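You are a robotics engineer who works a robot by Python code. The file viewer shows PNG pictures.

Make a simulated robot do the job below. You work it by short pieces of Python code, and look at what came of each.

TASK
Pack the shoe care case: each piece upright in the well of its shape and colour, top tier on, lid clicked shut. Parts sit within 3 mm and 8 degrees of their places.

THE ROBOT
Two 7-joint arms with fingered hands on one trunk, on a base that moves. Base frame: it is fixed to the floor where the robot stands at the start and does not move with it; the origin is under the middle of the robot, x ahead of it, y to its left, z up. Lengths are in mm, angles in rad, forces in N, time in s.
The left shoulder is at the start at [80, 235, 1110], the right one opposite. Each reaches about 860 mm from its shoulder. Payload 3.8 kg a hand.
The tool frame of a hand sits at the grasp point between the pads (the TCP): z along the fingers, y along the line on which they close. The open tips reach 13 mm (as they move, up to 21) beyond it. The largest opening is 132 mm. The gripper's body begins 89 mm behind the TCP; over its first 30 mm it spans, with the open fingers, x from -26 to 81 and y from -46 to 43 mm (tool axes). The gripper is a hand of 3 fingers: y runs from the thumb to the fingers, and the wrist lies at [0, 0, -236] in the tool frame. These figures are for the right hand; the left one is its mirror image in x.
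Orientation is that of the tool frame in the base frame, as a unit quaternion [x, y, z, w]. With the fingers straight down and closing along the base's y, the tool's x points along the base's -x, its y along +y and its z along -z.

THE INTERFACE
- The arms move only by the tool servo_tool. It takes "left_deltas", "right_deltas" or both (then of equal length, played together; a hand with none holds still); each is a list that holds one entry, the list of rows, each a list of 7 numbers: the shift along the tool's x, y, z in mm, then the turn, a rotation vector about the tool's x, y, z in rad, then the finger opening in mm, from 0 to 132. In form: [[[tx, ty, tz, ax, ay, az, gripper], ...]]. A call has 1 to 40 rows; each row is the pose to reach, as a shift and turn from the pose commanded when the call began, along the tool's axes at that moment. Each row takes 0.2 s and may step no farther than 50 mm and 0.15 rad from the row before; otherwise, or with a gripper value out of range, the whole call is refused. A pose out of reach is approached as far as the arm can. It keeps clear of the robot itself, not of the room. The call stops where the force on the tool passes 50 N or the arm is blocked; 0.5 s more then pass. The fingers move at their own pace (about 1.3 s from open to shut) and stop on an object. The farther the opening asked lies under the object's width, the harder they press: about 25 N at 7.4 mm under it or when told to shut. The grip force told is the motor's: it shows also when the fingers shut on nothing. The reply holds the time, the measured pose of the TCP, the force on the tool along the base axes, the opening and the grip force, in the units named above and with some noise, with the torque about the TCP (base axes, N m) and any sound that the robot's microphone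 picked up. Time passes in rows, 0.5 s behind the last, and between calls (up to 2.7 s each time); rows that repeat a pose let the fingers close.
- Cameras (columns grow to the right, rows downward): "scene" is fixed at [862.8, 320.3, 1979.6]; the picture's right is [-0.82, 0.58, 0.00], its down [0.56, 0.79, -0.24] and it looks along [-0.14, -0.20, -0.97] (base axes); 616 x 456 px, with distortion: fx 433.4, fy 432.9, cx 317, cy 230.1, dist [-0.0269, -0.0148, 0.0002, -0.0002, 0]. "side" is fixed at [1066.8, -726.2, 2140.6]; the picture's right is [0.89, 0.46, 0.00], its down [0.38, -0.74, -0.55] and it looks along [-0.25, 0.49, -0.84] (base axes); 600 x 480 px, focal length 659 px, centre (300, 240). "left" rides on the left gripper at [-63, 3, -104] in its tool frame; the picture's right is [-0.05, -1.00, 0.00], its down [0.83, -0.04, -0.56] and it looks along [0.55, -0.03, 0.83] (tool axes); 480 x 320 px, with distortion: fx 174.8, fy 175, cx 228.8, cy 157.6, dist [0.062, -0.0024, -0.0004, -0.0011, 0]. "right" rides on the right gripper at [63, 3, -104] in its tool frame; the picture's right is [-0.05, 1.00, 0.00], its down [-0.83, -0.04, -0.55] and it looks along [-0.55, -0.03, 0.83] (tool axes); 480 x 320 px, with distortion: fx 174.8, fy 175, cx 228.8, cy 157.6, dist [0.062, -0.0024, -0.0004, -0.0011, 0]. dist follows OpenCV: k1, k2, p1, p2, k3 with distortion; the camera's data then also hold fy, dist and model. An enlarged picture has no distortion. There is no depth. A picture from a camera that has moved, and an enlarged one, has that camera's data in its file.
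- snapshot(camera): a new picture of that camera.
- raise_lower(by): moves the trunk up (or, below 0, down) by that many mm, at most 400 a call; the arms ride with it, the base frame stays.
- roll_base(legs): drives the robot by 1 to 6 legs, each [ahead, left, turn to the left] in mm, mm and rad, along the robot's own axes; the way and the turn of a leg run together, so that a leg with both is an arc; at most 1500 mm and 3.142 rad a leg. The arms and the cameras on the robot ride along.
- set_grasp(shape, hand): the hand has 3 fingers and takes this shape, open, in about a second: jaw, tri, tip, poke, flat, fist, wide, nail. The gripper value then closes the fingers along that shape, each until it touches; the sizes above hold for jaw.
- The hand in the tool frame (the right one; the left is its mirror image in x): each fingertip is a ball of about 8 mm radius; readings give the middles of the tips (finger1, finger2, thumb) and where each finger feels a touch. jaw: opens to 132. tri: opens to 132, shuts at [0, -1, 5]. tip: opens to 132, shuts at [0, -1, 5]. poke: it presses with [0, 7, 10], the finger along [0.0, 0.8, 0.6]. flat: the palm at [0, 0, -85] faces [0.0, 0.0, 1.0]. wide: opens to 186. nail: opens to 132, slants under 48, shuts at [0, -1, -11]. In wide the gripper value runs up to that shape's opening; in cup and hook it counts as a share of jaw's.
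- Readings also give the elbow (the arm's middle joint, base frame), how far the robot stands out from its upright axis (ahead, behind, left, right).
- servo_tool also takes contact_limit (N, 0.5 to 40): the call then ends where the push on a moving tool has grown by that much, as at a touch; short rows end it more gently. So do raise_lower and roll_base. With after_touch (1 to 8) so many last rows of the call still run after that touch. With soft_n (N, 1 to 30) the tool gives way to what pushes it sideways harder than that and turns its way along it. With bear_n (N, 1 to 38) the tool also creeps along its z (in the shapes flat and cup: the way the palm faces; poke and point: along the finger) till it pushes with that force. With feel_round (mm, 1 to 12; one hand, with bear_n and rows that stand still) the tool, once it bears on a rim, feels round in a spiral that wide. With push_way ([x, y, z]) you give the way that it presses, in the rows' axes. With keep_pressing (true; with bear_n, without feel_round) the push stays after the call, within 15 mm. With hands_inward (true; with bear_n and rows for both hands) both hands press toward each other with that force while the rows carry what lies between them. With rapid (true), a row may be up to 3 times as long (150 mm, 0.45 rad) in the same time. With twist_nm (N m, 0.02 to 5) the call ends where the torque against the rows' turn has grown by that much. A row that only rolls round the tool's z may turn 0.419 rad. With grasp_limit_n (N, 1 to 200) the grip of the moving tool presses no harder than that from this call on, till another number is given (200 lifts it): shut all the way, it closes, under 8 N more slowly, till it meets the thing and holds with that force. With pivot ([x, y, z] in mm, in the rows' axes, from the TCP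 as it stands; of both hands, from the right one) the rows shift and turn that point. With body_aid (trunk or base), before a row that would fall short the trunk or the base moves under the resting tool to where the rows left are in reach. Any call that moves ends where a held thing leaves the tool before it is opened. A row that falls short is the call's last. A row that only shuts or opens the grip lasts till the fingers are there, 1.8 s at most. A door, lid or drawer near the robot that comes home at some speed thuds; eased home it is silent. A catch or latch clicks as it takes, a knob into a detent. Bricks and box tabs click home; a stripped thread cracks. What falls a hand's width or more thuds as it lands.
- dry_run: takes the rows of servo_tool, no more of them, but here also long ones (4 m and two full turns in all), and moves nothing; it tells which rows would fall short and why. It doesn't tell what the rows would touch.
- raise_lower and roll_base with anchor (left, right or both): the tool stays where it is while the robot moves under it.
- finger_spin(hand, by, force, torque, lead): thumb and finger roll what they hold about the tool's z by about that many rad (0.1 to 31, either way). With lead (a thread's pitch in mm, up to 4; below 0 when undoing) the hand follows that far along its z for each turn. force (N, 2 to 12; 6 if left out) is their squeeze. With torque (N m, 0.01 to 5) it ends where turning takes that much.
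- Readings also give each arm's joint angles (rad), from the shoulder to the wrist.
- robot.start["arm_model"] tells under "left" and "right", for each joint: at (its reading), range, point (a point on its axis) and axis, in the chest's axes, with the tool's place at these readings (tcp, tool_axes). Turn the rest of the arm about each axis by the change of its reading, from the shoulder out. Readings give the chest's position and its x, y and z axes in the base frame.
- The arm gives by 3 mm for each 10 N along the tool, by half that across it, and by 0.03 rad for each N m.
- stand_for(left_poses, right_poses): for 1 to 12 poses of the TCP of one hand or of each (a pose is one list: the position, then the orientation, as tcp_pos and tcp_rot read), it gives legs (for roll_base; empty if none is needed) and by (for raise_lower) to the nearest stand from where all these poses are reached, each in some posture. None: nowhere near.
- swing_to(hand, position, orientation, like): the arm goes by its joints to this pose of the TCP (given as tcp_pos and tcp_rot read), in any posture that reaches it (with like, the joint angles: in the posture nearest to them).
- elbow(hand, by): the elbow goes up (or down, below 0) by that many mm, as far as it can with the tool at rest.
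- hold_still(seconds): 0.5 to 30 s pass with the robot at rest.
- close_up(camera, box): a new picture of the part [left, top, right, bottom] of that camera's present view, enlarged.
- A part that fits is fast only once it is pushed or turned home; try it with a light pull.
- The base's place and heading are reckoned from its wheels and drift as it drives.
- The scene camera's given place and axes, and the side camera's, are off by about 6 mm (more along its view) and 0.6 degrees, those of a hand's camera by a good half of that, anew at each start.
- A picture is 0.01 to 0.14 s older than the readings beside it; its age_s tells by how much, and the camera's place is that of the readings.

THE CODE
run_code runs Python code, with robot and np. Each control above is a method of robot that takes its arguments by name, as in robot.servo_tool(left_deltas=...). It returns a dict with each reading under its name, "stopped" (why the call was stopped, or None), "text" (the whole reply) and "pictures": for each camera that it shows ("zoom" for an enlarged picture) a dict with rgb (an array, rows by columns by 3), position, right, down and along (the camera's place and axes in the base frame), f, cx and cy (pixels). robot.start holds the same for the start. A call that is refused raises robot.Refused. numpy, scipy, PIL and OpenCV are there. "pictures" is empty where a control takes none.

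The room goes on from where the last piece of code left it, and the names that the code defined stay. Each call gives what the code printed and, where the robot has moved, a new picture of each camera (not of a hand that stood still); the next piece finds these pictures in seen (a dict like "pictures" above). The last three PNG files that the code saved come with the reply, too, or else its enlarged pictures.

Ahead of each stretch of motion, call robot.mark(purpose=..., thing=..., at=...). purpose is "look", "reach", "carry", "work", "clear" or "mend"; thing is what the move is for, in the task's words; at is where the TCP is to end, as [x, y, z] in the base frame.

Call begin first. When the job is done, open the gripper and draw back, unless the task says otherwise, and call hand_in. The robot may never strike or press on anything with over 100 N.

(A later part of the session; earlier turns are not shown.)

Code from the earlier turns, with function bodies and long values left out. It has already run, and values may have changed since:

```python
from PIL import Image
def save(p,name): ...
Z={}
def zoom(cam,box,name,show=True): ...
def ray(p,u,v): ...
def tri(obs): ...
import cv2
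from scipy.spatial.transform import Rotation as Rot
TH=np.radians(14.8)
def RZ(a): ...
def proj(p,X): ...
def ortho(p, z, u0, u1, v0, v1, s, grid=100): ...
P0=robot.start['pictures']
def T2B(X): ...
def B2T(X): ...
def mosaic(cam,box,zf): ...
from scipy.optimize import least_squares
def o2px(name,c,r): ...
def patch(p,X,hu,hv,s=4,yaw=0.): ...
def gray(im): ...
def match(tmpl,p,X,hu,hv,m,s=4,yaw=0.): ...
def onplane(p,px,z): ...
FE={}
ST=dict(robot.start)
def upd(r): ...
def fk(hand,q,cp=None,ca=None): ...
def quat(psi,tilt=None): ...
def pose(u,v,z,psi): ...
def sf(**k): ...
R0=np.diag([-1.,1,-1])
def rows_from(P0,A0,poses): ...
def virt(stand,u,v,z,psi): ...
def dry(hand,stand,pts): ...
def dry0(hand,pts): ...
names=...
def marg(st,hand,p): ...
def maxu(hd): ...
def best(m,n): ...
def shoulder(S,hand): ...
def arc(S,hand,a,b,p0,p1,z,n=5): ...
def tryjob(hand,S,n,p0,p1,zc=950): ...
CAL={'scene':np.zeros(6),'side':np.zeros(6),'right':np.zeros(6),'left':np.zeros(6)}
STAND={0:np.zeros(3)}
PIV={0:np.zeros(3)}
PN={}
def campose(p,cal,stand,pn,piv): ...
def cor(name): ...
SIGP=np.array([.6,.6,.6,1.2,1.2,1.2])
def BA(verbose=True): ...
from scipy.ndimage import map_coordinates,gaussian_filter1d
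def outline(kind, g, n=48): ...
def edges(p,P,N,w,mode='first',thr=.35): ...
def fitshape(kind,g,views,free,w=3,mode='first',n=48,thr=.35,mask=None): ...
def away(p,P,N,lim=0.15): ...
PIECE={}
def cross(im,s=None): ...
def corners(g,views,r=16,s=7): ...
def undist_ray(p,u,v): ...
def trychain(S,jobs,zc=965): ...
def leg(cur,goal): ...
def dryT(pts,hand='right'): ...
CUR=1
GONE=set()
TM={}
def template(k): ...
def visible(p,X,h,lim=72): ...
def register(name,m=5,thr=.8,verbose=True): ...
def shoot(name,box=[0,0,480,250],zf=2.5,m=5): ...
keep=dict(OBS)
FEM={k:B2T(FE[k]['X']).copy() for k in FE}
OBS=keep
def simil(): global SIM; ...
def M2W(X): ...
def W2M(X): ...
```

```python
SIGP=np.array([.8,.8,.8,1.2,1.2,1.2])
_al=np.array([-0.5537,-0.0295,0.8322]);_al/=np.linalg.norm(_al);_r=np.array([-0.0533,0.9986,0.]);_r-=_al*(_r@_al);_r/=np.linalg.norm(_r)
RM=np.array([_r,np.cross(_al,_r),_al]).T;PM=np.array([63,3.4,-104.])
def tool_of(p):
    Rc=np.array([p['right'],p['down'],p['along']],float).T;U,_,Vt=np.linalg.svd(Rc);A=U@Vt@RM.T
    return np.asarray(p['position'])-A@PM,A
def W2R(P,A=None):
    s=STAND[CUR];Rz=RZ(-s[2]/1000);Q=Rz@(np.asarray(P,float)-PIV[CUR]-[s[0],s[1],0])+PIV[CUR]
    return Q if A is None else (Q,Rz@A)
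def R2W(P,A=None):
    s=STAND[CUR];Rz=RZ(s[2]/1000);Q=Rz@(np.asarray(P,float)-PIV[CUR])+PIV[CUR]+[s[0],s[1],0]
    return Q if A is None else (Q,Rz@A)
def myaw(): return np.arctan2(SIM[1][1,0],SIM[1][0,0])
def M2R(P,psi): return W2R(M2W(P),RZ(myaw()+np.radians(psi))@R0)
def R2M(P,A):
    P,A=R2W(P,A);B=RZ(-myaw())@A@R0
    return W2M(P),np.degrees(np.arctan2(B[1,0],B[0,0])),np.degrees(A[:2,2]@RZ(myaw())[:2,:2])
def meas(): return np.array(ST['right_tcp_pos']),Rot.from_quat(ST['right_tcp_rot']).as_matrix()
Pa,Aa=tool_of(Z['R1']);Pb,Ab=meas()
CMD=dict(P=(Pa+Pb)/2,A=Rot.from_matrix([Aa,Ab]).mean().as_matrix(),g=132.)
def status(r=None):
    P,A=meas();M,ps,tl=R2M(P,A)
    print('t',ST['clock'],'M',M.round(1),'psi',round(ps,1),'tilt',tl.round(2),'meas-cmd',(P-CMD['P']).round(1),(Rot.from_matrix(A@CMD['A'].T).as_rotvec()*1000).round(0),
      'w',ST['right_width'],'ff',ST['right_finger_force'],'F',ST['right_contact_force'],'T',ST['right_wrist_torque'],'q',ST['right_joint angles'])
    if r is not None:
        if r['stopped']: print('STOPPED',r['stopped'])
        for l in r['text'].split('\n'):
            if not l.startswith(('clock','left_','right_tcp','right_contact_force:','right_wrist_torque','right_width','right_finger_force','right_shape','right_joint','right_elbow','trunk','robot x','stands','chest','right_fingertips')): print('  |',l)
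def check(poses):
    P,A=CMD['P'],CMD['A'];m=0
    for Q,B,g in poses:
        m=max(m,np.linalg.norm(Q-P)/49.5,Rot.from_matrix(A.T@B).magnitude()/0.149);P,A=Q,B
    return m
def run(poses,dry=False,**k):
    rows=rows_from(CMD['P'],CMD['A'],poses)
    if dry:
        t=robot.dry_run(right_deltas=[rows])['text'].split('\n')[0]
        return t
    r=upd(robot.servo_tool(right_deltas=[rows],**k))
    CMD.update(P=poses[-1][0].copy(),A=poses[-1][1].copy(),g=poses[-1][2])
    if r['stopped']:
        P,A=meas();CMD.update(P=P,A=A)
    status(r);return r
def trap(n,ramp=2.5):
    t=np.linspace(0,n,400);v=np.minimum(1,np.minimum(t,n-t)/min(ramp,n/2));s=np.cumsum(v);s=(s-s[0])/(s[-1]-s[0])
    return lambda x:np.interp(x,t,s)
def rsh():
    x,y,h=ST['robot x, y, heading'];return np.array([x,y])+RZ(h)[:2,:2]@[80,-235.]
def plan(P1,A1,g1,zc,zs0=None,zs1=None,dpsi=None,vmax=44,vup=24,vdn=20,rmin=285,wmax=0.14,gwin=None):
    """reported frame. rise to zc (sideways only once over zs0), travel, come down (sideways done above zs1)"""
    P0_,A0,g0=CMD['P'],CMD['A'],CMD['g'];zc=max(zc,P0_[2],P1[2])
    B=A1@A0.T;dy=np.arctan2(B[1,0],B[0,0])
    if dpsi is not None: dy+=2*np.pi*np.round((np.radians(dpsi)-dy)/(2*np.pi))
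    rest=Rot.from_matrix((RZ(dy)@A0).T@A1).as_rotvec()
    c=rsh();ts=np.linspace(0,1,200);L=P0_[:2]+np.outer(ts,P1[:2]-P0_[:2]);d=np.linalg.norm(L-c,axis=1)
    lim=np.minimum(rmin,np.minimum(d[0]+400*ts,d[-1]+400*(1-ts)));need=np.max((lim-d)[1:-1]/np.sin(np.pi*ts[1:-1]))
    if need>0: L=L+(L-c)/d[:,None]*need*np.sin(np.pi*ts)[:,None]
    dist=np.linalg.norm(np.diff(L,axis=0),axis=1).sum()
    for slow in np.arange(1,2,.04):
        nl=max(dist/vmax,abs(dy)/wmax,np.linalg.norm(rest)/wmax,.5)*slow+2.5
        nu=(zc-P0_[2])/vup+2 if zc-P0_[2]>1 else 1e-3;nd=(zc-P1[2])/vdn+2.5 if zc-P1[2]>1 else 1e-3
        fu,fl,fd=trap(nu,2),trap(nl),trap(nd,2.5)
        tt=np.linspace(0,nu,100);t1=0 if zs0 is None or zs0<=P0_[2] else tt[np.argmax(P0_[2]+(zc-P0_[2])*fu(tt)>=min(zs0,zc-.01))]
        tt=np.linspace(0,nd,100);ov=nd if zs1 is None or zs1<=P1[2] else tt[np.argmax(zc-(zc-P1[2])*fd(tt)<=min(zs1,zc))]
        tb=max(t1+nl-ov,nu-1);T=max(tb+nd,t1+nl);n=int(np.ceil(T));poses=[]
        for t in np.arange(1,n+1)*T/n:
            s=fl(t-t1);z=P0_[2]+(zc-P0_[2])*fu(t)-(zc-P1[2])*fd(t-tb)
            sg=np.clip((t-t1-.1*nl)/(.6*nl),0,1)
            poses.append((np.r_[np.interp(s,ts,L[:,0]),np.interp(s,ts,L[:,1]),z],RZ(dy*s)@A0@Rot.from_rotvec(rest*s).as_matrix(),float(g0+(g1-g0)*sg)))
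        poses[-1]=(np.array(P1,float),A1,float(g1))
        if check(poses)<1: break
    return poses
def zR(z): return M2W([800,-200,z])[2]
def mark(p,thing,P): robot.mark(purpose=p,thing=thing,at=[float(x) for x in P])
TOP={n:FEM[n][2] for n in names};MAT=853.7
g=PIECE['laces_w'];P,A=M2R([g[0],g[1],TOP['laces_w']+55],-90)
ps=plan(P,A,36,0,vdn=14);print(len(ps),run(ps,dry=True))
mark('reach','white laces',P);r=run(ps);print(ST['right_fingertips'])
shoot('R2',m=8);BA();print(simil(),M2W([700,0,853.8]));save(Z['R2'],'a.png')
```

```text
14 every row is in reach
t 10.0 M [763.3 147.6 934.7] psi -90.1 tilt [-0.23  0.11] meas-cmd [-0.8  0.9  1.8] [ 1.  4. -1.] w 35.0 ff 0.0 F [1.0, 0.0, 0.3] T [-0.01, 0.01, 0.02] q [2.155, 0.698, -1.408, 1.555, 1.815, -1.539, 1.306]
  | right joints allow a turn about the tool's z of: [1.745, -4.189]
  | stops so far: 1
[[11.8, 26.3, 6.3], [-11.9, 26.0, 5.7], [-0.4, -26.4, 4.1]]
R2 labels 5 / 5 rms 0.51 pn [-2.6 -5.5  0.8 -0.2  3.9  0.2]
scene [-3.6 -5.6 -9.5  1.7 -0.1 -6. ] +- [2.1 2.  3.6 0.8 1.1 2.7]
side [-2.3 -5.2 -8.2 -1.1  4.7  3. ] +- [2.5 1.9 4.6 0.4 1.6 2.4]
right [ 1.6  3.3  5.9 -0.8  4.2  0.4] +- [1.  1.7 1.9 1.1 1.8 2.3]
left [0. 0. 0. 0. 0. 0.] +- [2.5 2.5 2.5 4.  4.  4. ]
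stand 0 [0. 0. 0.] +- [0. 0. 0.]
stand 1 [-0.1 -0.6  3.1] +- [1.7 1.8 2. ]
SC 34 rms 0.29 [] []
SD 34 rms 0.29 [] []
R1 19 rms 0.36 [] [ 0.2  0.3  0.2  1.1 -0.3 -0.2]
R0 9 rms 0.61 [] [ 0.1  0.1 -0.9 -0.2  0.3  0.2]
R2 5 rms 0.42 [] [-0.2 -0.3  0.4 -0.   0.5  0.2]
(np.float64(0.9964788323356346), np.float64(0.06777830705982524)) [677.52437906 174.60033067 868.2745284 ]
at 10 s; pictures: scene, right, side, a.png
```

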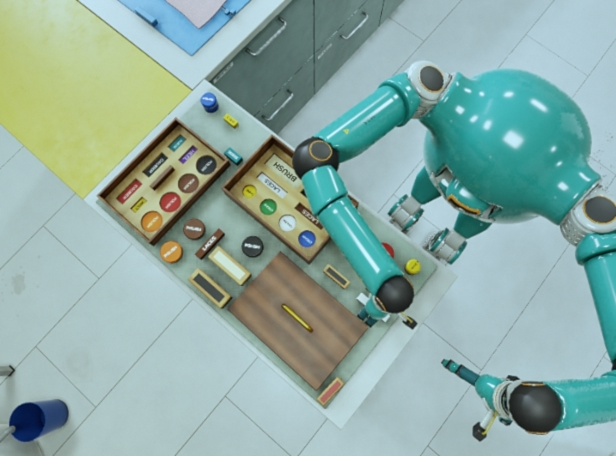

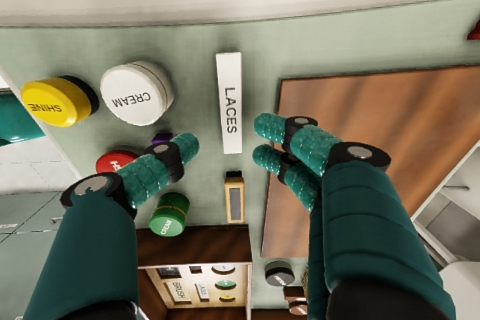

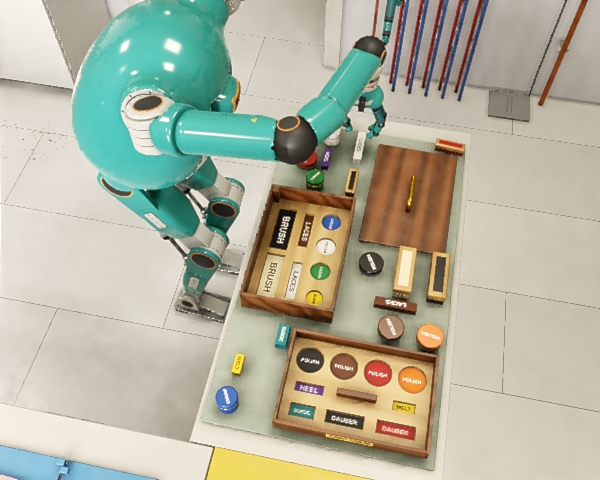

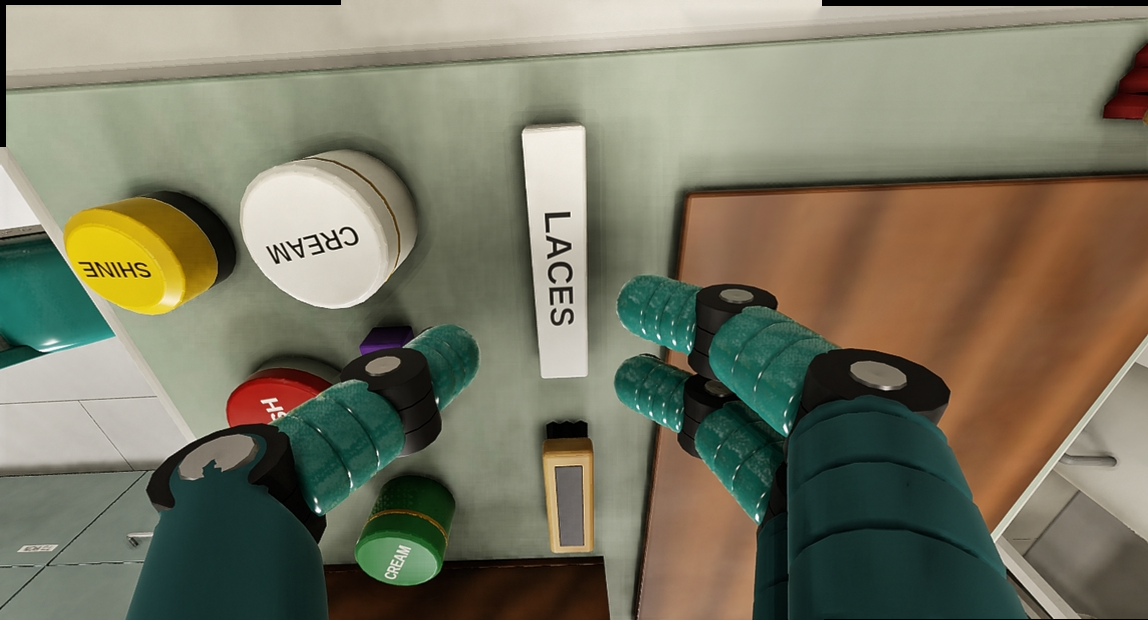

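```python
def campix_tool(name,px):
    # ray in tool frame
    p=Z[name];cal=CAL['right'];Rc=RM@Rot.from_rotvec(cal[3:]/1000).as_matrix();C=PM+RM@cal[:3]
    d=Rc@[(px[0]-p['cx'])/p['f'],(px[1]-p['cy'])/p['f'],1];return C,d/np.linalg.norm(d)
for nm,px,x in(('f1 dip',(736,296),22.5),('f1 pip',(878,375),24),('th dip',(382,365),11),('th pip',(216,453),12.5)):
    C,d=campix_tool('R2',px);print(nm,(C+d*(x-C[0])/d[0]).round(1))
def tipfit(name,tips,arcs):
    p=Z[name];out=[]
    for X,(a0,a1) in zip(tips,arcs):
        cal=CAL['right'];Rc=RM@Rot.from_rotvec(cal[3:]/1000).as_matrix();C=PM+RM@cal[:3]
        Y=(np.array(X)-C)@Rc;D=np.linalg.norm(Y);d=Y/D;e1=np.cross([0,1,0],d);e1/=np.linalg.norm(e1);e2=np.cross(d,e1)
        pts=[]
        for a in np.radians(np.linspace(0,360,60)):
            y=Y+8*(np.cos(a)*e1+np.sin(a)*e2);pts.append([p['cx']+p['f']*y[0]/y[2],p['cy']+p['f']*y[1]/y[2]])
        out.append(np.array(pts))
    return out
Z['R2t']=mosaic('right',[150,95,310,190],5)
im=Z['R2t']['rgb'].copy()
for q in tipfit('R2t',ST['right_fingertips'],[(0,0)]*3):
    for x,y in q: cv2.circle(im,(int(round(x)),int(round(y))),1,(255,0,0),-1)
Image.fromarray(im).save('a.png')
z=zoom('side',[325,70,425,150],'s1',False);z['cam']='side';z['stand']=0
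p=cor('s1');Pw,Aw=tool_of(cor('R2'));Pw=Pw-Aw@RM@CAL['right'][:3];im=np.array(z['rgb']).astype(np.uint8).copy()
for X in ST['right_fingertips']:
    q=proj(p,Pw+Aw@X);cv2.circle(im,(int(q[0]*16),int(q[1]*16)),int(16*8*p['f']/((Pw-p['position'])@p['along'])),(255,0,0),1,cv2.LINE_AA,4)
Image.fromarray(im).resize((1200,960),Image.LANCZOS).save('b.png')
```

```text
f1 dip [ 22.5  38.1 -20.2]
f1 pip [ 24.   45.4 -51.8]
th dip [ 11.  -33.5 -20.3]
th pip [ 12.5 -50.4 -48.3]
at 10 s; pictures: a.png, b.png
```

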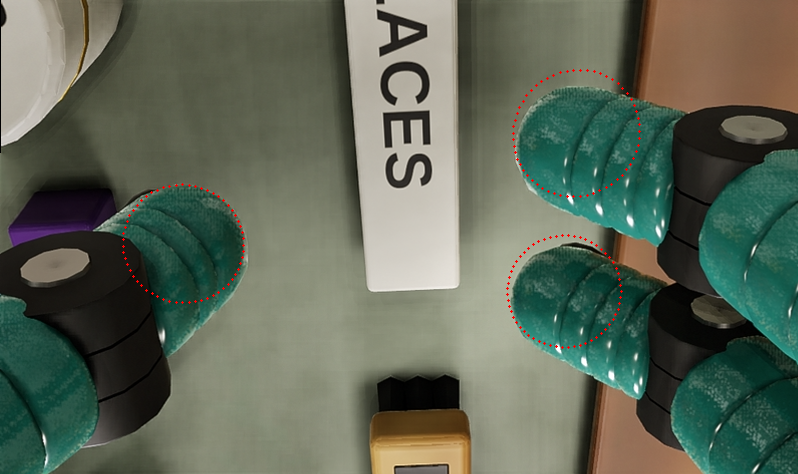

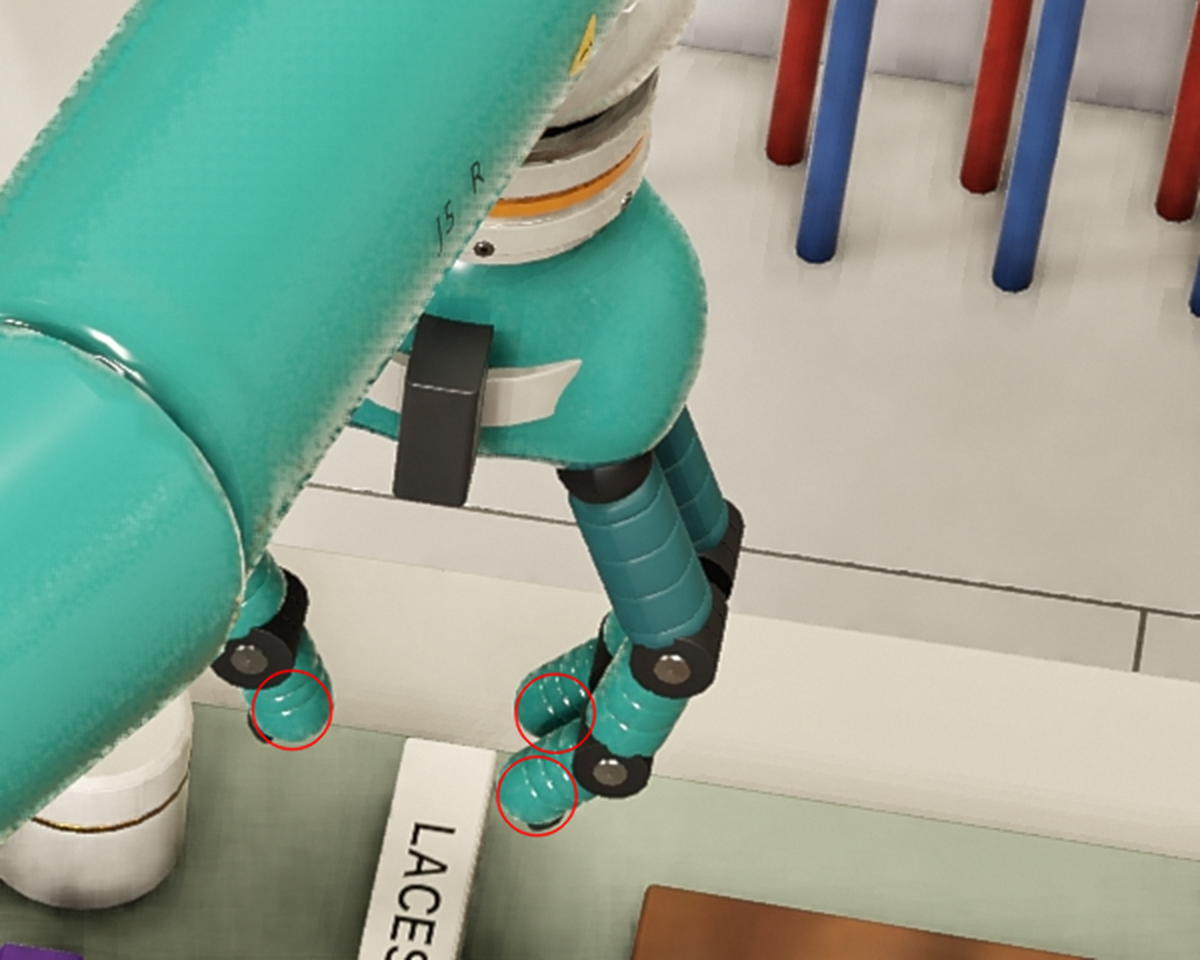

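```python
def truetool(name):
    p=cor(name);Rc=np.array([p['right'],p['down'],p['along']]).T;cal=CAL['right']
    A=Rc@(RM@Rot.from_rotvec(cal[3:]/1000).as_matrix()).T
    return p['position']-A@(PM+RM@cal[:3]),A
TRK=[]
def track(name,pr=True):
    P,A=W2R(*truetool(name));d=P-CMD['P'];w=Rot.from_matrix(A@CMD['A'].T).as_rotvec()
    TRK.append((name,d,w));M,ps,tl=R2M(P,A)
    if pr: print('true M',M.round(1),round(ps,2),tl.round(2),'true-cmd',d.round(1),(w*1000).round(1))
    return d,w
def line(P1,A1,g1,v=14,ramp=2.):
    P0_,A0,g0=CMD['P'],CMD['A'],CMD['g'];w=Rot.from_matrix(A0.T@A1).as_rotvec()
    n=int(np.ceil(max(np.linalg.norm(P1-P0_)/v,np.linalg.norm(w)/.1)+ramp));f=trap(n,ramp)
    return [(P0_+(P1-P0_)*f(i),A0@Rot.from_rotvec(w*f(i)).as_matrix(),float(g0+(g1-g0)*f(i))) for i in range(1,n+1)]
d,w=track('R2')
g=PIECE['laces_w'];P,A=M2R([g[0],g[1],TOP['laces_w']-1.5],-90+np.degrees(g[3]))
P=P-d*.7;A=Rot.from_rotvec(-w*.7).as_matrix()@A
ps=line(P,A,34)+[(P,A,14.),(P,A,14.)]
mark('reach','white laces',P);r=run(ps,grasp_limit_n=16);print(ST['right_fingertips'])
GONE.add('laces_w');shoot('R3');track('R3');save(Z['R3'],'a.png')
```

```text
true M [759.7 145.2 935.5] -89.84 [-0.18 -0.08] true-cmd [ 0.1 -0.6  1.8] [-2.1  2.8  2.2]
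t 13.6 M [764.9 148.8 875.1] psi -90.0 tilt [0.09 0.07] meas-cmd [ 0.5  2.  -0.1] [ 0.  1. -1.] w 14.3 ff 0.1 F [0.9, 0.8, -0.3] T [-0.01, -0.01, 0.04] q [2.075, 0.667, -1.468, 1.56, 1.733, -1.443, 1.316]
  | right_mean force: [0.29, -0.21, 0.17]
  | right joints allow a turn about the tool's z of: [1.745, -4.189]
  | stops so far: 1
[[11.7, 15.4, 5.0], [-12.5, 14.8, 5.6], [-0.4, -15.8, 4.2]]
R3 labels 1 / 1 rms 0.25 pn [-0.4  1.  -0.3  0.2  0.  -0.2]
true M [764.3 147.1 875.2] -89.96 [ 0.15 -0.02] true-cmd [0.3 0.3 0. ] [-1.2 -0.8  0.3]
at 14 s; pictures: scene, right, side, a.png
```

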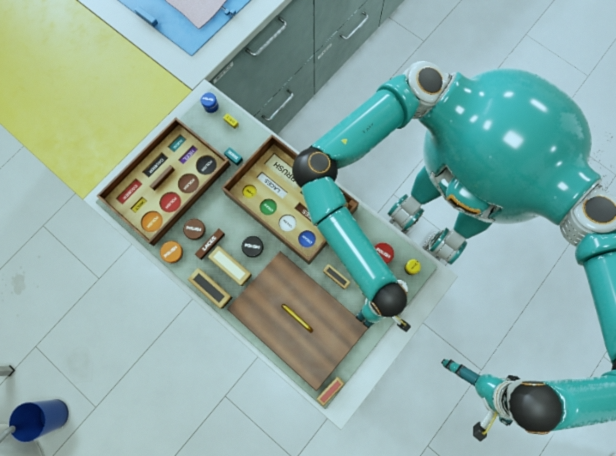

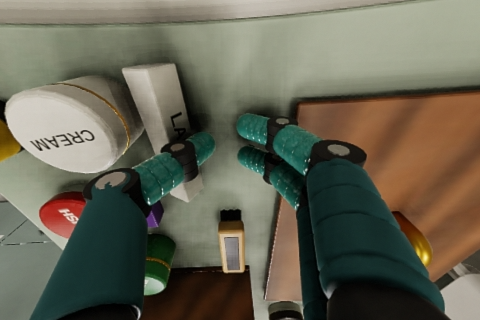

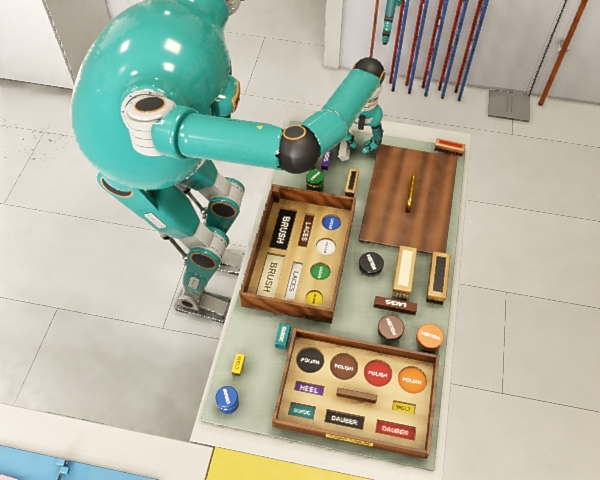

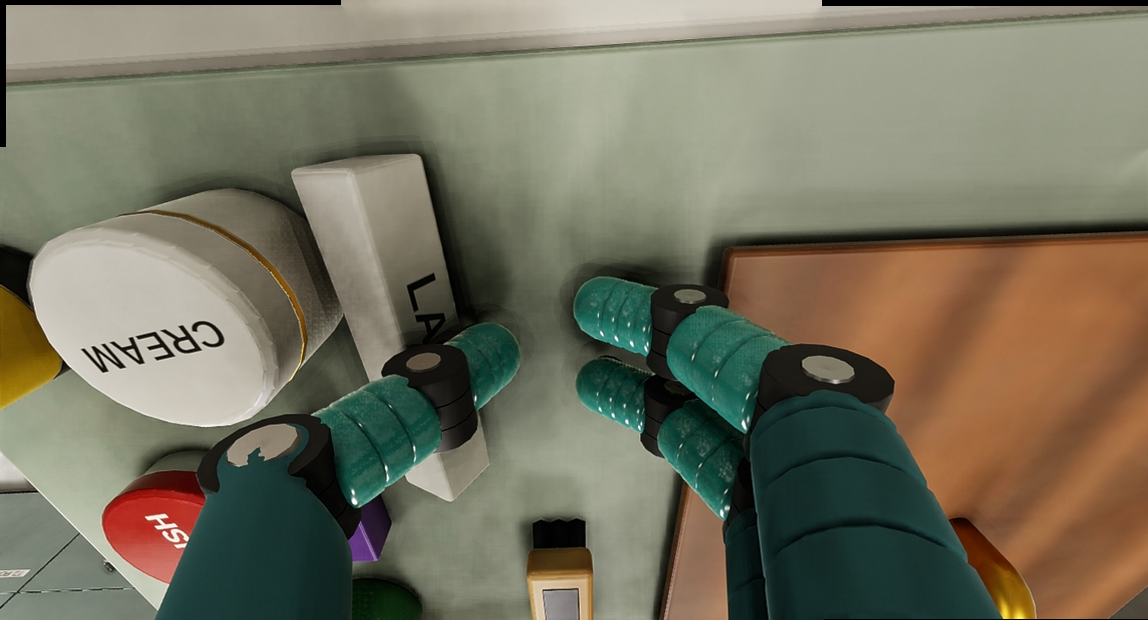

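```python
print(r['text'])
def fixshot(cam,Xm,name,zf=6):
    W,H={'scene':(616,456),'side':(600,480)}[cam];p=dict(P0[cam]);p['cam']=cam;p['stand']=0;Z['_']=p;q=proj(cor('_'),M2W(Xm))
    w,h=W/zf,H/zf;x=float(np.clip(q[0]-w/2,0,W-w));y=float(np.clip(q[1]-h/2,0,H-h))
    z=robot.close_up(camera=cam,box=[x,y,x+w,y+h])['pictures']['zoom'];z['cam']=cam;z['stand']=0;z['rgb']=np.asarray(z['rgb']).astype(np.uint8);Z[name]=z;return z
a=fixshot('side',[735,147,875],'s1');b=fixshot('scene',[735,147,875],'s2')
Image.fromarray(a['rgb']).resize((1200,960),Image.LANCZOS).save('a.png');save(b,'b.png')
Z['L1']=mosaic('left',[300,60,480,200],4);save(Z['L1'],'c.png')
```

```text
clock: 13.6
left_tcp_pos: [660.1, 580.9, 1082.4]
left_tcp_rot: [-0.123, 0.992, -0.001, 0.0]
left_contact_force: [-0.2, -0.2, 0.3]
left_mean force: [-0.08, 0.06, -0.14]
left_wrist_torque: [0.02, -0.03, -0.04]
left_width: 131.8
left_finger_force: 0.0
left_shape: jaw
left_fingertips: [[-12.8, 74.7, 5.1], [12.3, 74.0, 5.5], [0.1, -74.9, 4.0]]
left_joint angles: [1.976, 1.236, -0.934, 1.56, 1.789, -2.011, 2.431]
left_elbow: [424.6, 709.5, 1187.7]
right_tcp_pos: [703.4, 335.0, 889.5]
right_tcp_rot: [0.612, 0.791, 0.001, 0.0]
right_contact_force: [0.9, 0.8, -0.3]
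right_mean force: [0.29, -0.21, 0.17]
right_wrist_torque: [-0.01, -0.01, 0.04]
right_width: 14.3
right_finger_force: 0.1
right_shape: jaw
right_fingertips: [[11.7, 15.4, 5.0], [-12.5, 14.8, 5.6], [-0.4, -15.8, 4.2]]
right_joint angles: [2.075, 0.667, -1.468, 1.56, 1.733, -1.443, 1.316]
right_elbow: [672.0, 39.1, 1157.7]
right joints allow a turn about the tool's z of: [1.745, -4.189]
trunk travel left (down, up): [-400.0, 82.0]
robot x, y, heading: [221.6, 206.9, 0.242]
stands out: [602.0, 280.0, 513.0, 336.0]
chest position: [254.7, 214.9, 1100.1]
chest axes: [[0.8868, 0.2204, -0.4063], [-0.2412, 0.9705, 0.0], [0.3943, 0.098, 0.9137]]
stops so far: 1
at 14 s; pictures: a.png, b.png, c.png
```

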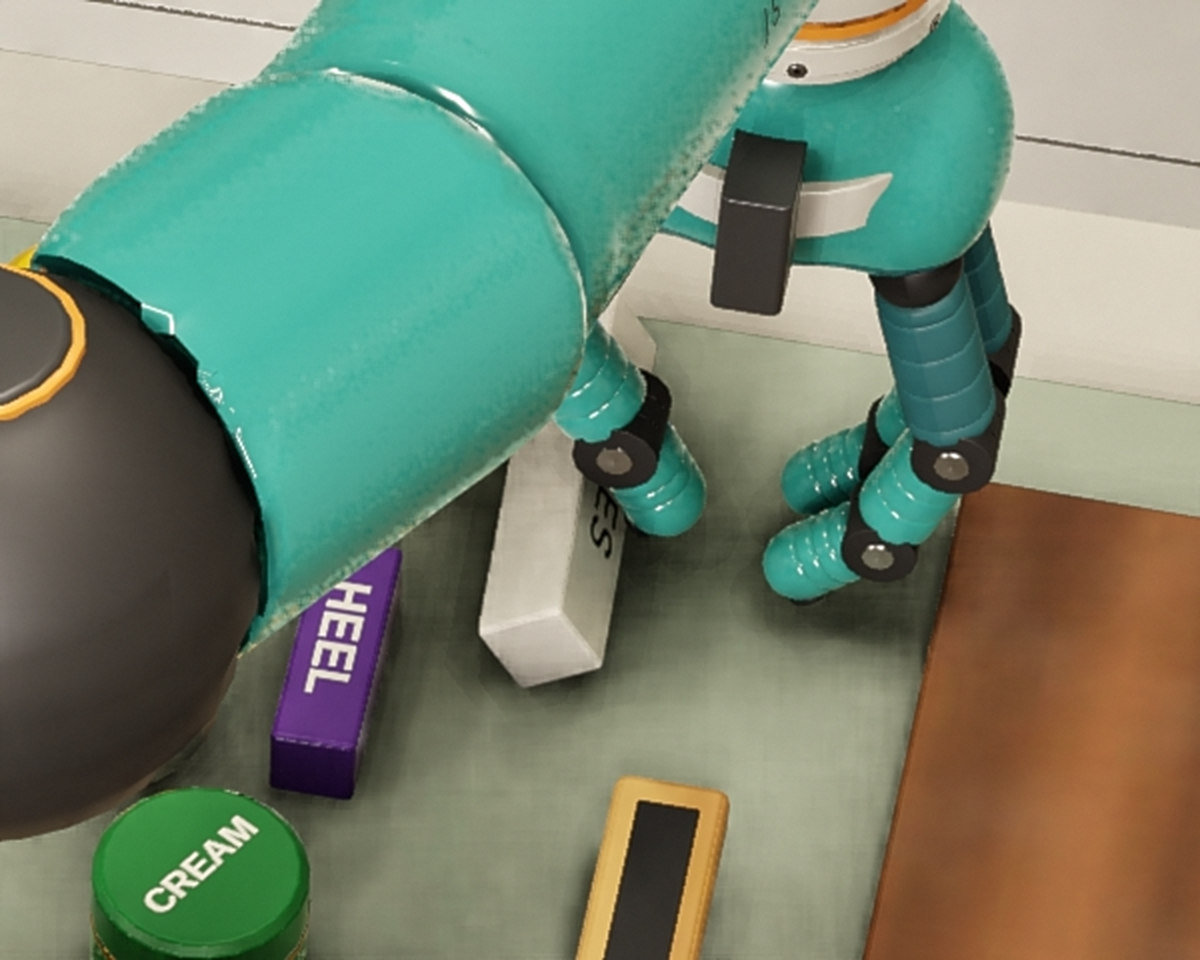

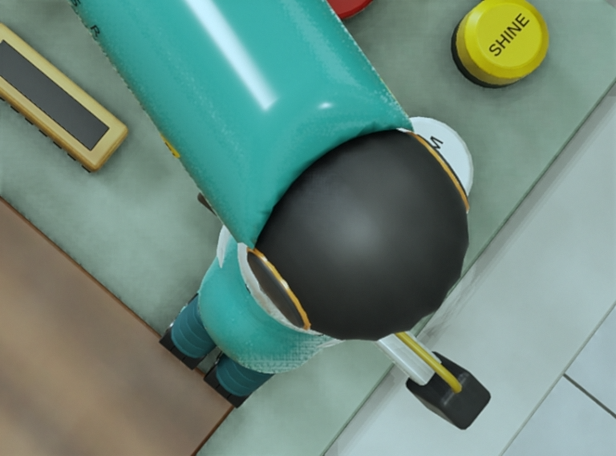

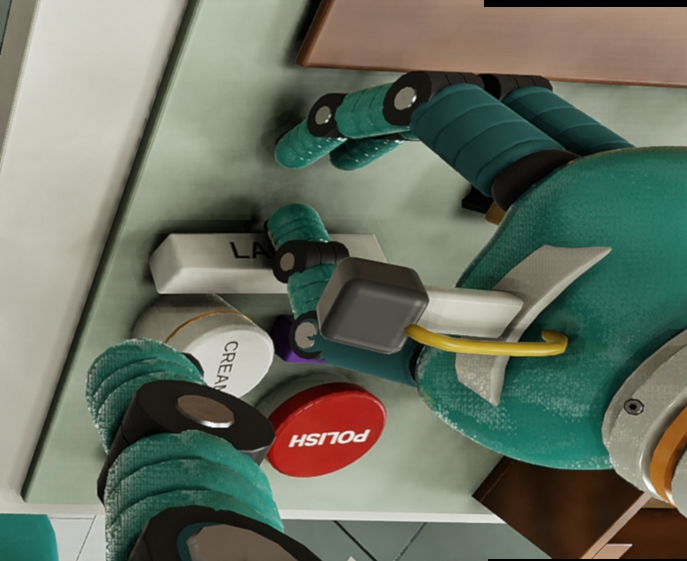

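```python
def triM(obs):
    A=np.zeros((3,3));b=np.zeros(3);rs=[]
    for n,u,v in obs:
        o,d=ray(cor(n),u,v);M=np.eye(3)-np.outer(d,d);A+=M;b+=M@o;rs.append((o,M))
    X=np.linalg.solve(A,b)
    return W2M(X).round(1),[round(float(np.linalg.norm(M@(X-o))),1) for o,M in rs]
def onM(n,px,ax,val):
    o,d=ray(cor(n),*px);o2=W2M(o);d2=W2M(o+d)-o2;return (o2+d2*(val-o2[ax])/d2[ax]).round(1)
T,e=triM([('s1',278.5,304),('R3',452,501)]);print('top',T,e)
print('right',triM([('s1',301,333.5),('R3',489,466)]))
print('left',triM([('s1',240.5,317.5),('R3',405,478)]))
for nm,px in(('left',(240.5,317.5)),('bottom',(264,344)),('right',(301,333.5))): print(nm,onM('s1',px,1,T[1]))
print('bottom on mat',onM('s1',(264,344),2,MAT))
print('far end top',onM('R3',(352,169),2,T[2]))
for k in('cream_w','heel','shine'):
    X,sc=match(template(k),cor('R3'),FE[k]['X'],*FE[k]['h'],6)
    print(k,sc,None if X is None else (W2M(X)-FEM[k]).round(1))
```

```text
top [733.1 103.  883.3] [0.2, 0.2]
right (array([743.1, 102.4, 868.1]), [0.4, 0.4])
left (array([716.8, 102.5, 872.1]), [0.9, 0.9])
left [717.6 103.  871. ]
bottom [728.4 103.  856.6]
right [743.5 103.  867.2]
bottom on mat [728.1 105.5 853.7]
far end top [730.5 193.9 883.3]
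cream_w 0.9801508784294128 [-0. -0. -0.]
heel 0 None
shine 0 None
at 14 s; pictures: none, as the robot has not moved
```

```python
# mat level from the lower edges seen by the side camera
for n,g in(('suede',PIECE['suede']),('welt',PIECE['welt']),('heel',PIECE['heel']),('case',[684.3,-198.8,0,0,100,150])):
    P_=np.array([[g[0]+x,g[1]-g[5]-(.2 if n!='case' else 0),856.] for x in np.linspace(-.6,.6,7)*g[4]])
    ts=np.arange(8,-8,-.1);p=cor('SD');q=proj(p,M2W(P_[:,None]+np.array([0,0,1.])*ts[None,:,None]))
    prof=np.stack([map_coordinates(p['rgb'][...,c],[q[...,1],q[...,0]],order=1,output=float) for c in range(3)],-1).mean(0)
    G=np.linalg.norm(gaussian_filter1d(prof,3,axis=0,order=1),axis=1);print(n,'lower edge z',round(856+ts[G.argmax()],1))
MAT=857.7
Ru=M2R([0,0,0],0)[1]@[-1,0,0];Rv=M2R([0,0,0],0)[1]@[0,1,0]
c=lambda t:20*np.array([np.sin(np.radians(t)),np.cos(np.radians(t))])
ps=[]
for t in(52,47,41,35,30,26,25):
    d=c(t)-c(55);ps.append((CMD['P']+Ru*d[0]+[0,0,d[1]],CMD['A'],14.))
mark('mend','white laces',ps[-1][0]);r=run(ps,contact_limit=6)
a=fixshot('side',[735,147,875],'s1');Image.fromarray(a['rgb']).resize((1200,960),Image.LANCZOS).save('a.png')
```

```text
suede lower edge z 858.0
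welt lower edge z 858.6
heel lower edge z 859.3
case lower edge z 861.7
t 15.7 M [756.3 147.9 881. ] psi -90.0 tilt [0.25 0.05] meas-cmd [ 0.1  1.  -0.8] [ 0. -2. -1.] w 14.5 ff 0.2 F [0.3, -0.2, -0.3] T [0.0, 0.02, 0.02] q [2.086, 0.679, -1.459, 1.597, 1.74, -1.452, 1.342]
  | right joints allow a turn about the tool's z of: [2.269, -4.363]
  | stops so far: 1
at 16 s; pictures: scene, right, side, a.png
```

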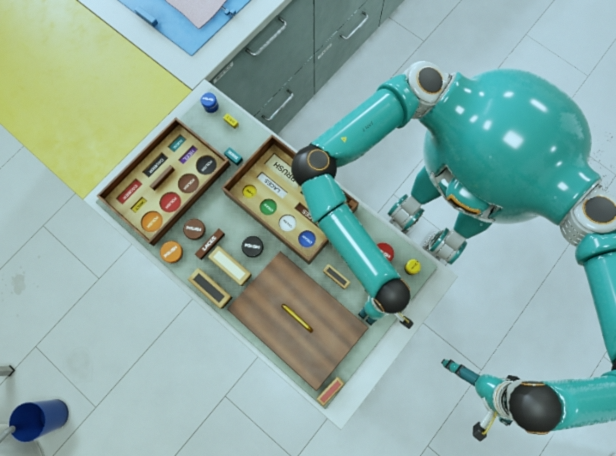

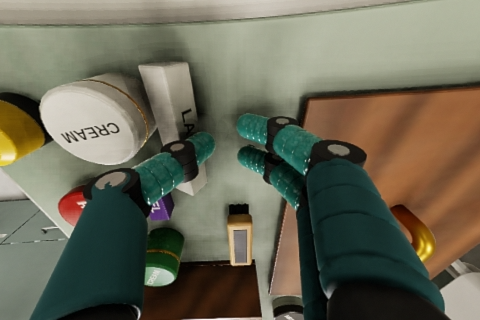

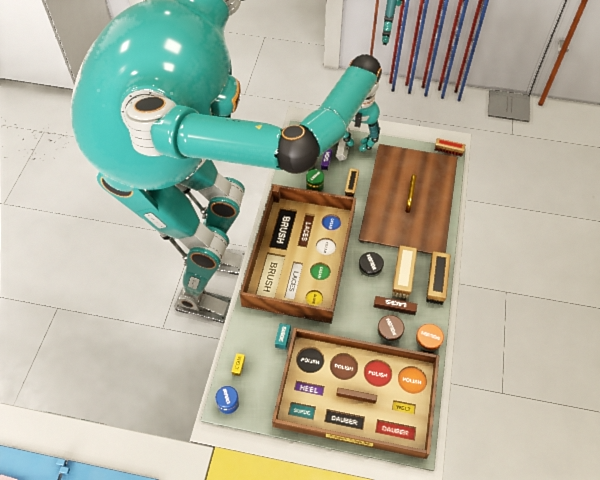

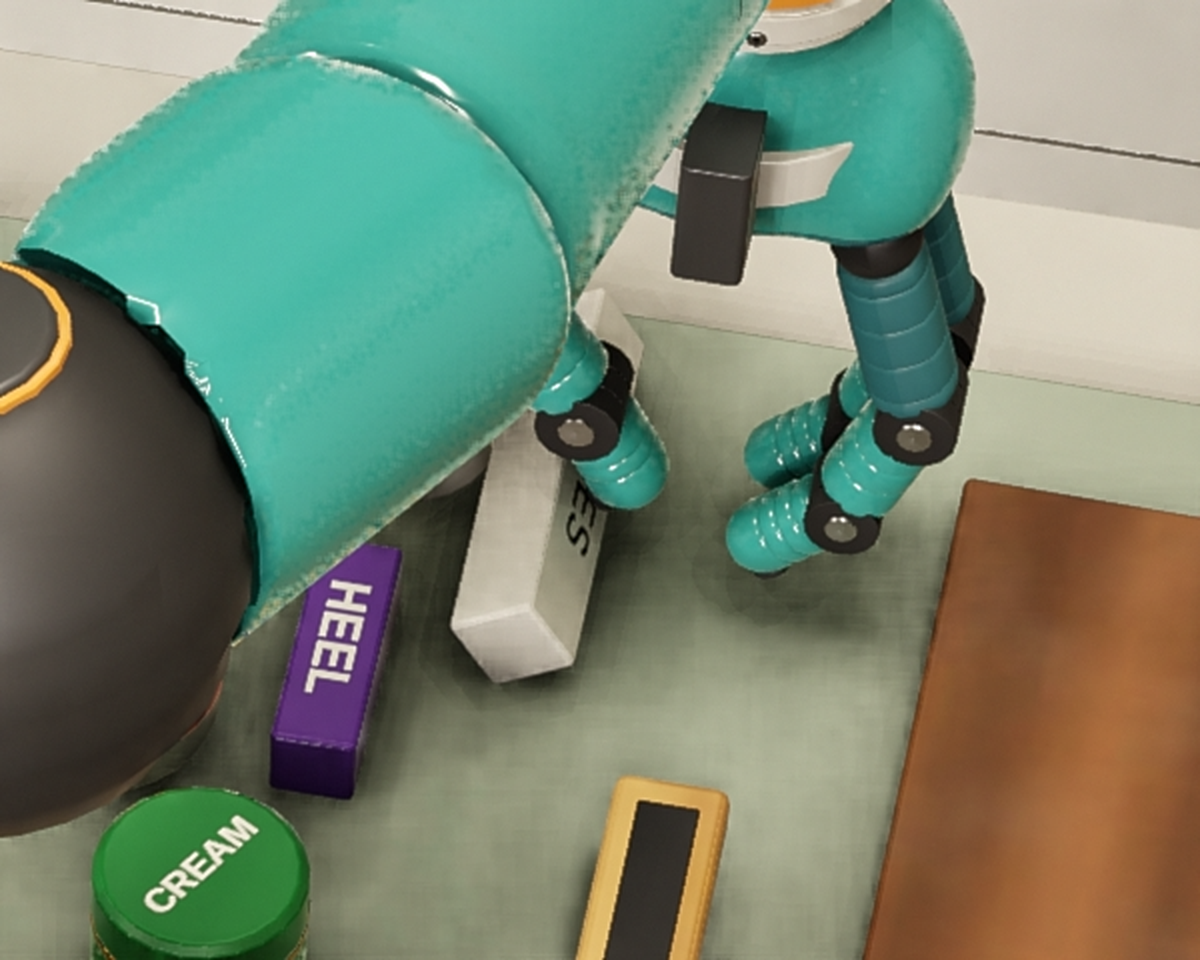

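```python
shoot('R4',box=[0,0,330,250],zf=4);track('R4')
for k in('cream_w','heel','shine'):
    X,sc=match(template(k),cor('R4'),FE[k]['X'],*FE[k]['h'],6)
    print(k,sc,None if X is None else (W2M(X)-FEM[k]).round(1))
for nm,px in(('top',(527/2,604/2)),('left',(453/2,629/2)),('bottom',(500/2,683/2)),('right',(573/2,665/2))): print(nm,onM('s1',px,1,103))
save(Z['R4'],'a.png')
Z['L2']=mosaic('left',[330,100,430,180],6);save(Z['L2'],'c.png')
```

```text
R4 labels 1 / 1 rms 0.28 pn [ 0.  -1.2  0.6 -0.2  0.1  0.1]
true M [755.7 146.8 881.4] -89.84 [ 0.05 -0.04] true-cmd [-0.2 -0.2 -0.5] [-1.9  1.   2.4]
cream_w 0.9699097871780396 [ 0.   0.1 -0. ]
heel 0.3915177285671234 [ 0.5  0.5 -0. ]
shine 0.16105206310749054 [ 4.5  2.5 -0. ]
top [726.6 103.  883.1]
left [711.6 103.  871.5]
bottom [722.4 103.  856.8]
right [737.4 103.  866.3]
at 16 s; pictures: a.png, c.png
```

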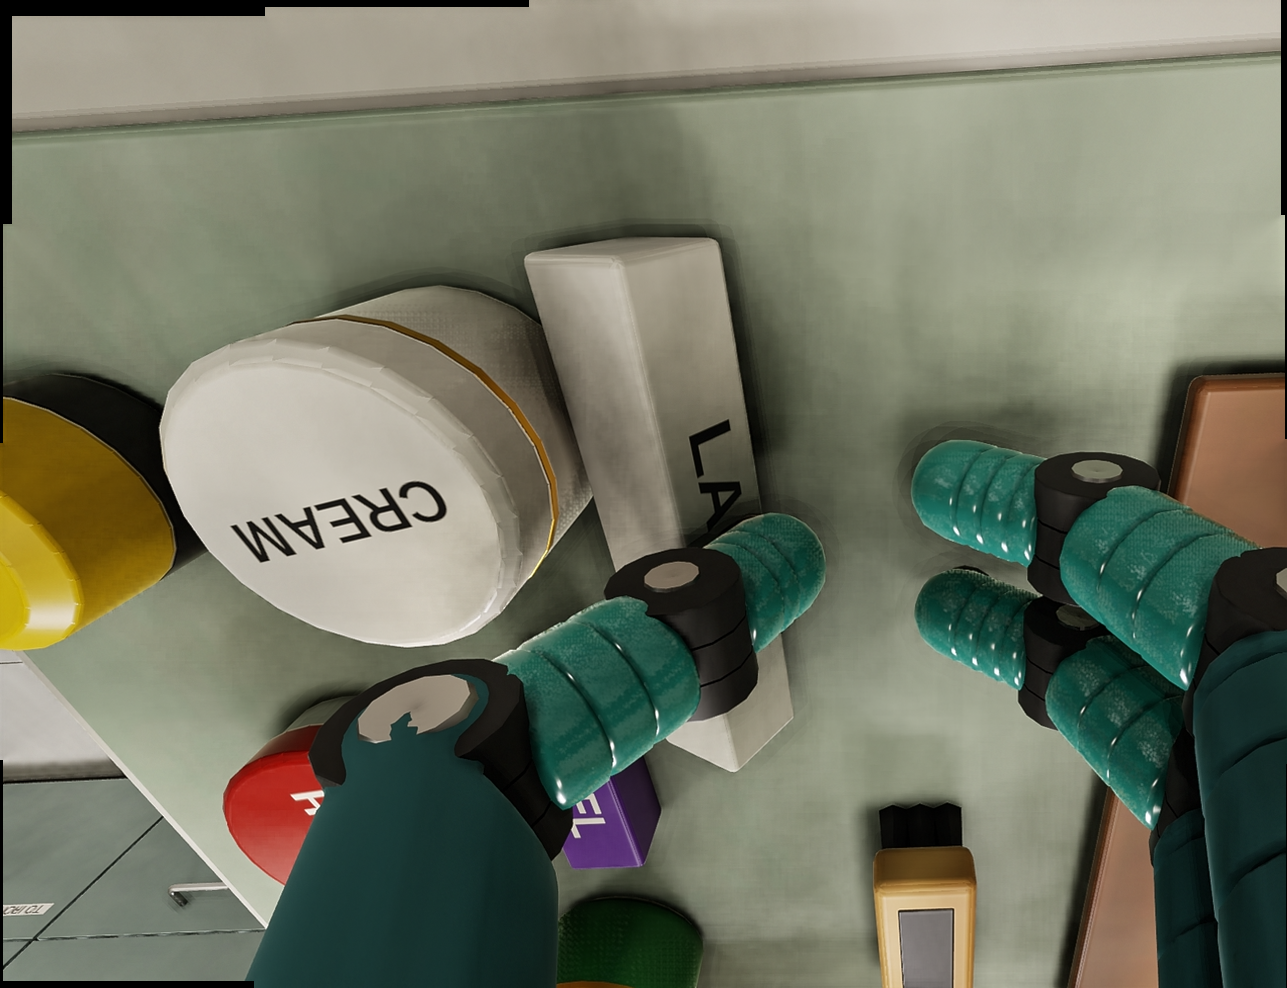

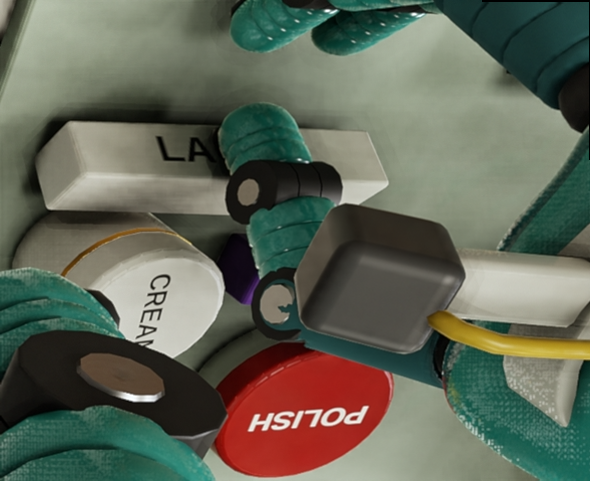

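```python
ps=[]
for du,dv,dz in((-1.2,2.5,2),(-3,6,4.8),(-5,10,7.6),(-6.5,12,9.3),(-9,12,10),(-11.5,12,10.3),(-12.7,12,10.3)):
    ps.append((CMD['P']+Ru*du+Rv*dv+[0,0,dz],CMD['A'],14.))
mark('mend','white laces',ps[-1][0]);r=run(ps,contact_limit=6)
a=fixshot('side',[735,147,875],'s1');Image.fromarray(a['rgb']).resize((1200,960),Image.LANCZOS).save('a.png')
```

```text
t 17.5 M [742.4 158.8 893.8] psi -90.0 tilt [0.25 0.05] meas-cmd [-0.7 -0.4  1.6] [ 0. -2. -1.] w 14.5 ff 0.0 F [0.8, 0.2, 0.4] T [0.0, 0.01, -0.04] q [2.107, 0.663, -1.442, 1.62, 1.752, -1.468, 1.386]
  | right_touch: [-, -, [0.6, -20.0, 12.6]]
  | right joints allow a turn about the tool's z of: [1.571, -4.363]
  | stops so far: 1
at 18 s; pictures: scene, right, side, a.png
```

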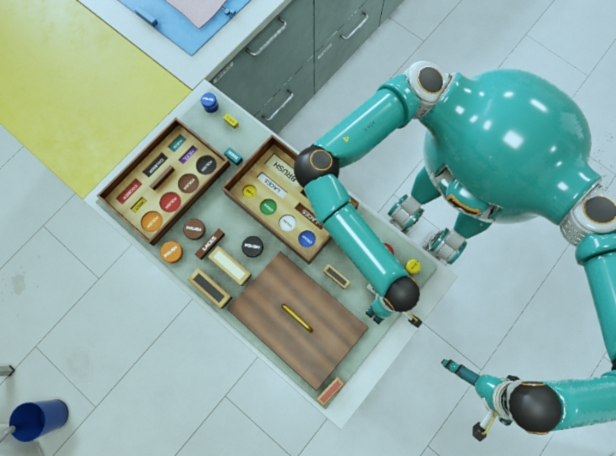

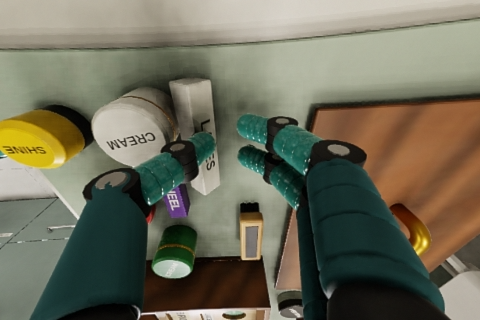

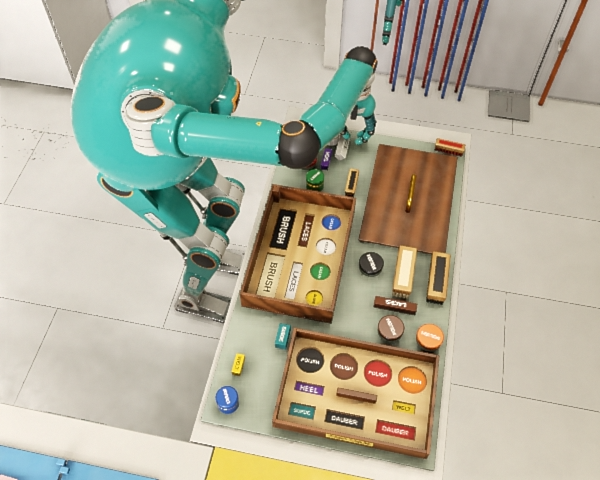

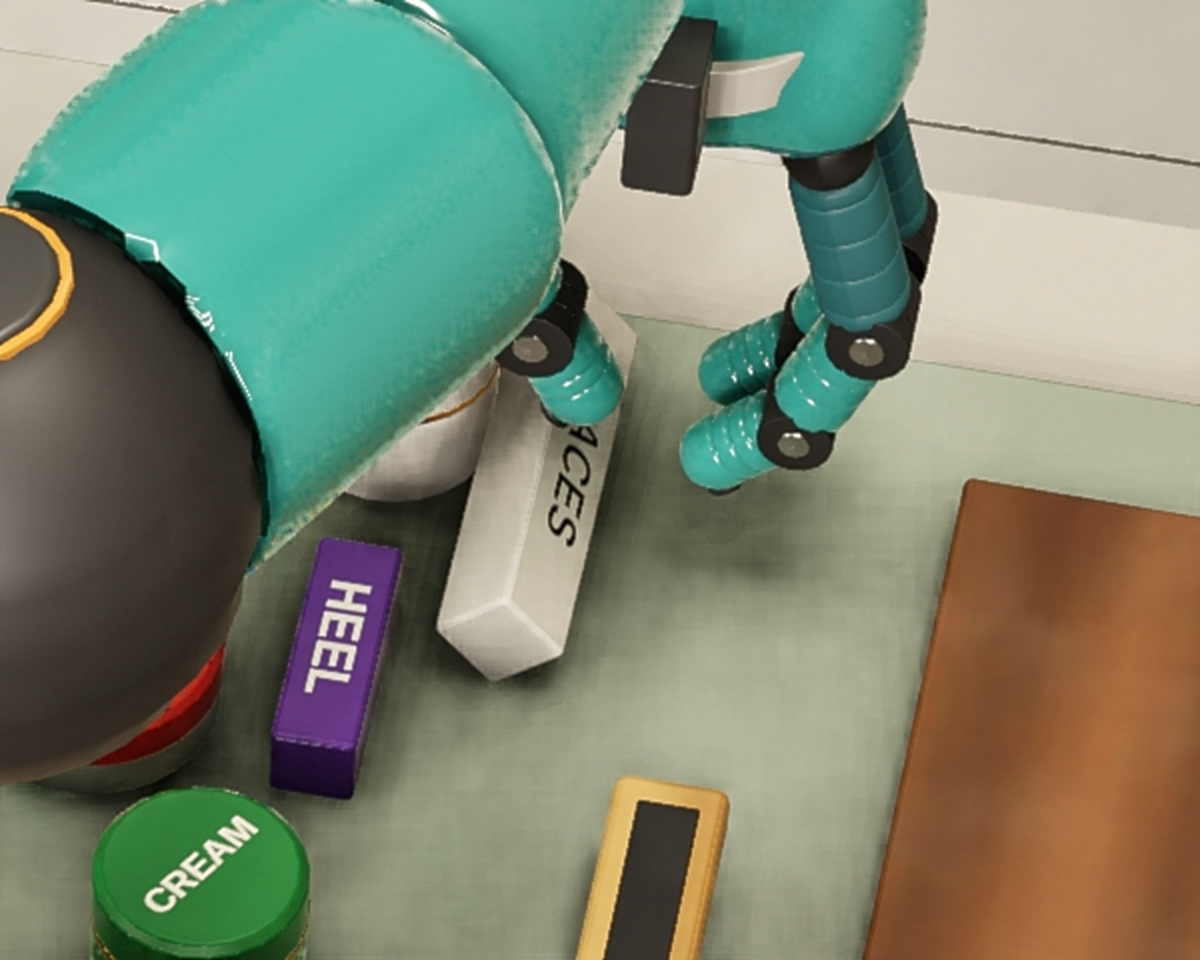

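```python
GONE.add('cream_w')
shoot('R5',box=[0,30,330,290],zf=4);track('R5');print(list(OBS['R5']))
for k in('cream_w',):
    X,sc=match(template(k),cor('R5'),FE[k]['X'],*FE[k]['h'],6)
    print(k,sc,None if X is None else (W2M(X)-FEM[k]).round(1))
for nm,px in(('top',(505/2,597/2)),('left',(438/2,630/2)),('bottom',(493/2,681/2)),('right',(563/2,653/2))): print(nm,onM('s1',px,1,103))
save(Z['R5'],'a.png')
```

```text
R5 labels 2 / 2 rms 0.27 pn [ 0.3 -0.9 -0.4 -0.   0.   0.2]
true M [743.5 158.2 893. ] -89.9 [0.06 0.02] true-cmd [ 0.5 -0.7  0.8] [-1.   1.   1.3]
['dauber_k', 'shine']
cream_w 0.9375478625297546 [-1.7  0.2 -0. ]
top [721.9 103.  884.2]
left [708.5 103.  870.4]
bottom [720.9 103.  857. ]
right [735.  103.  869.6]
at 18 s; pictures: a.png
```

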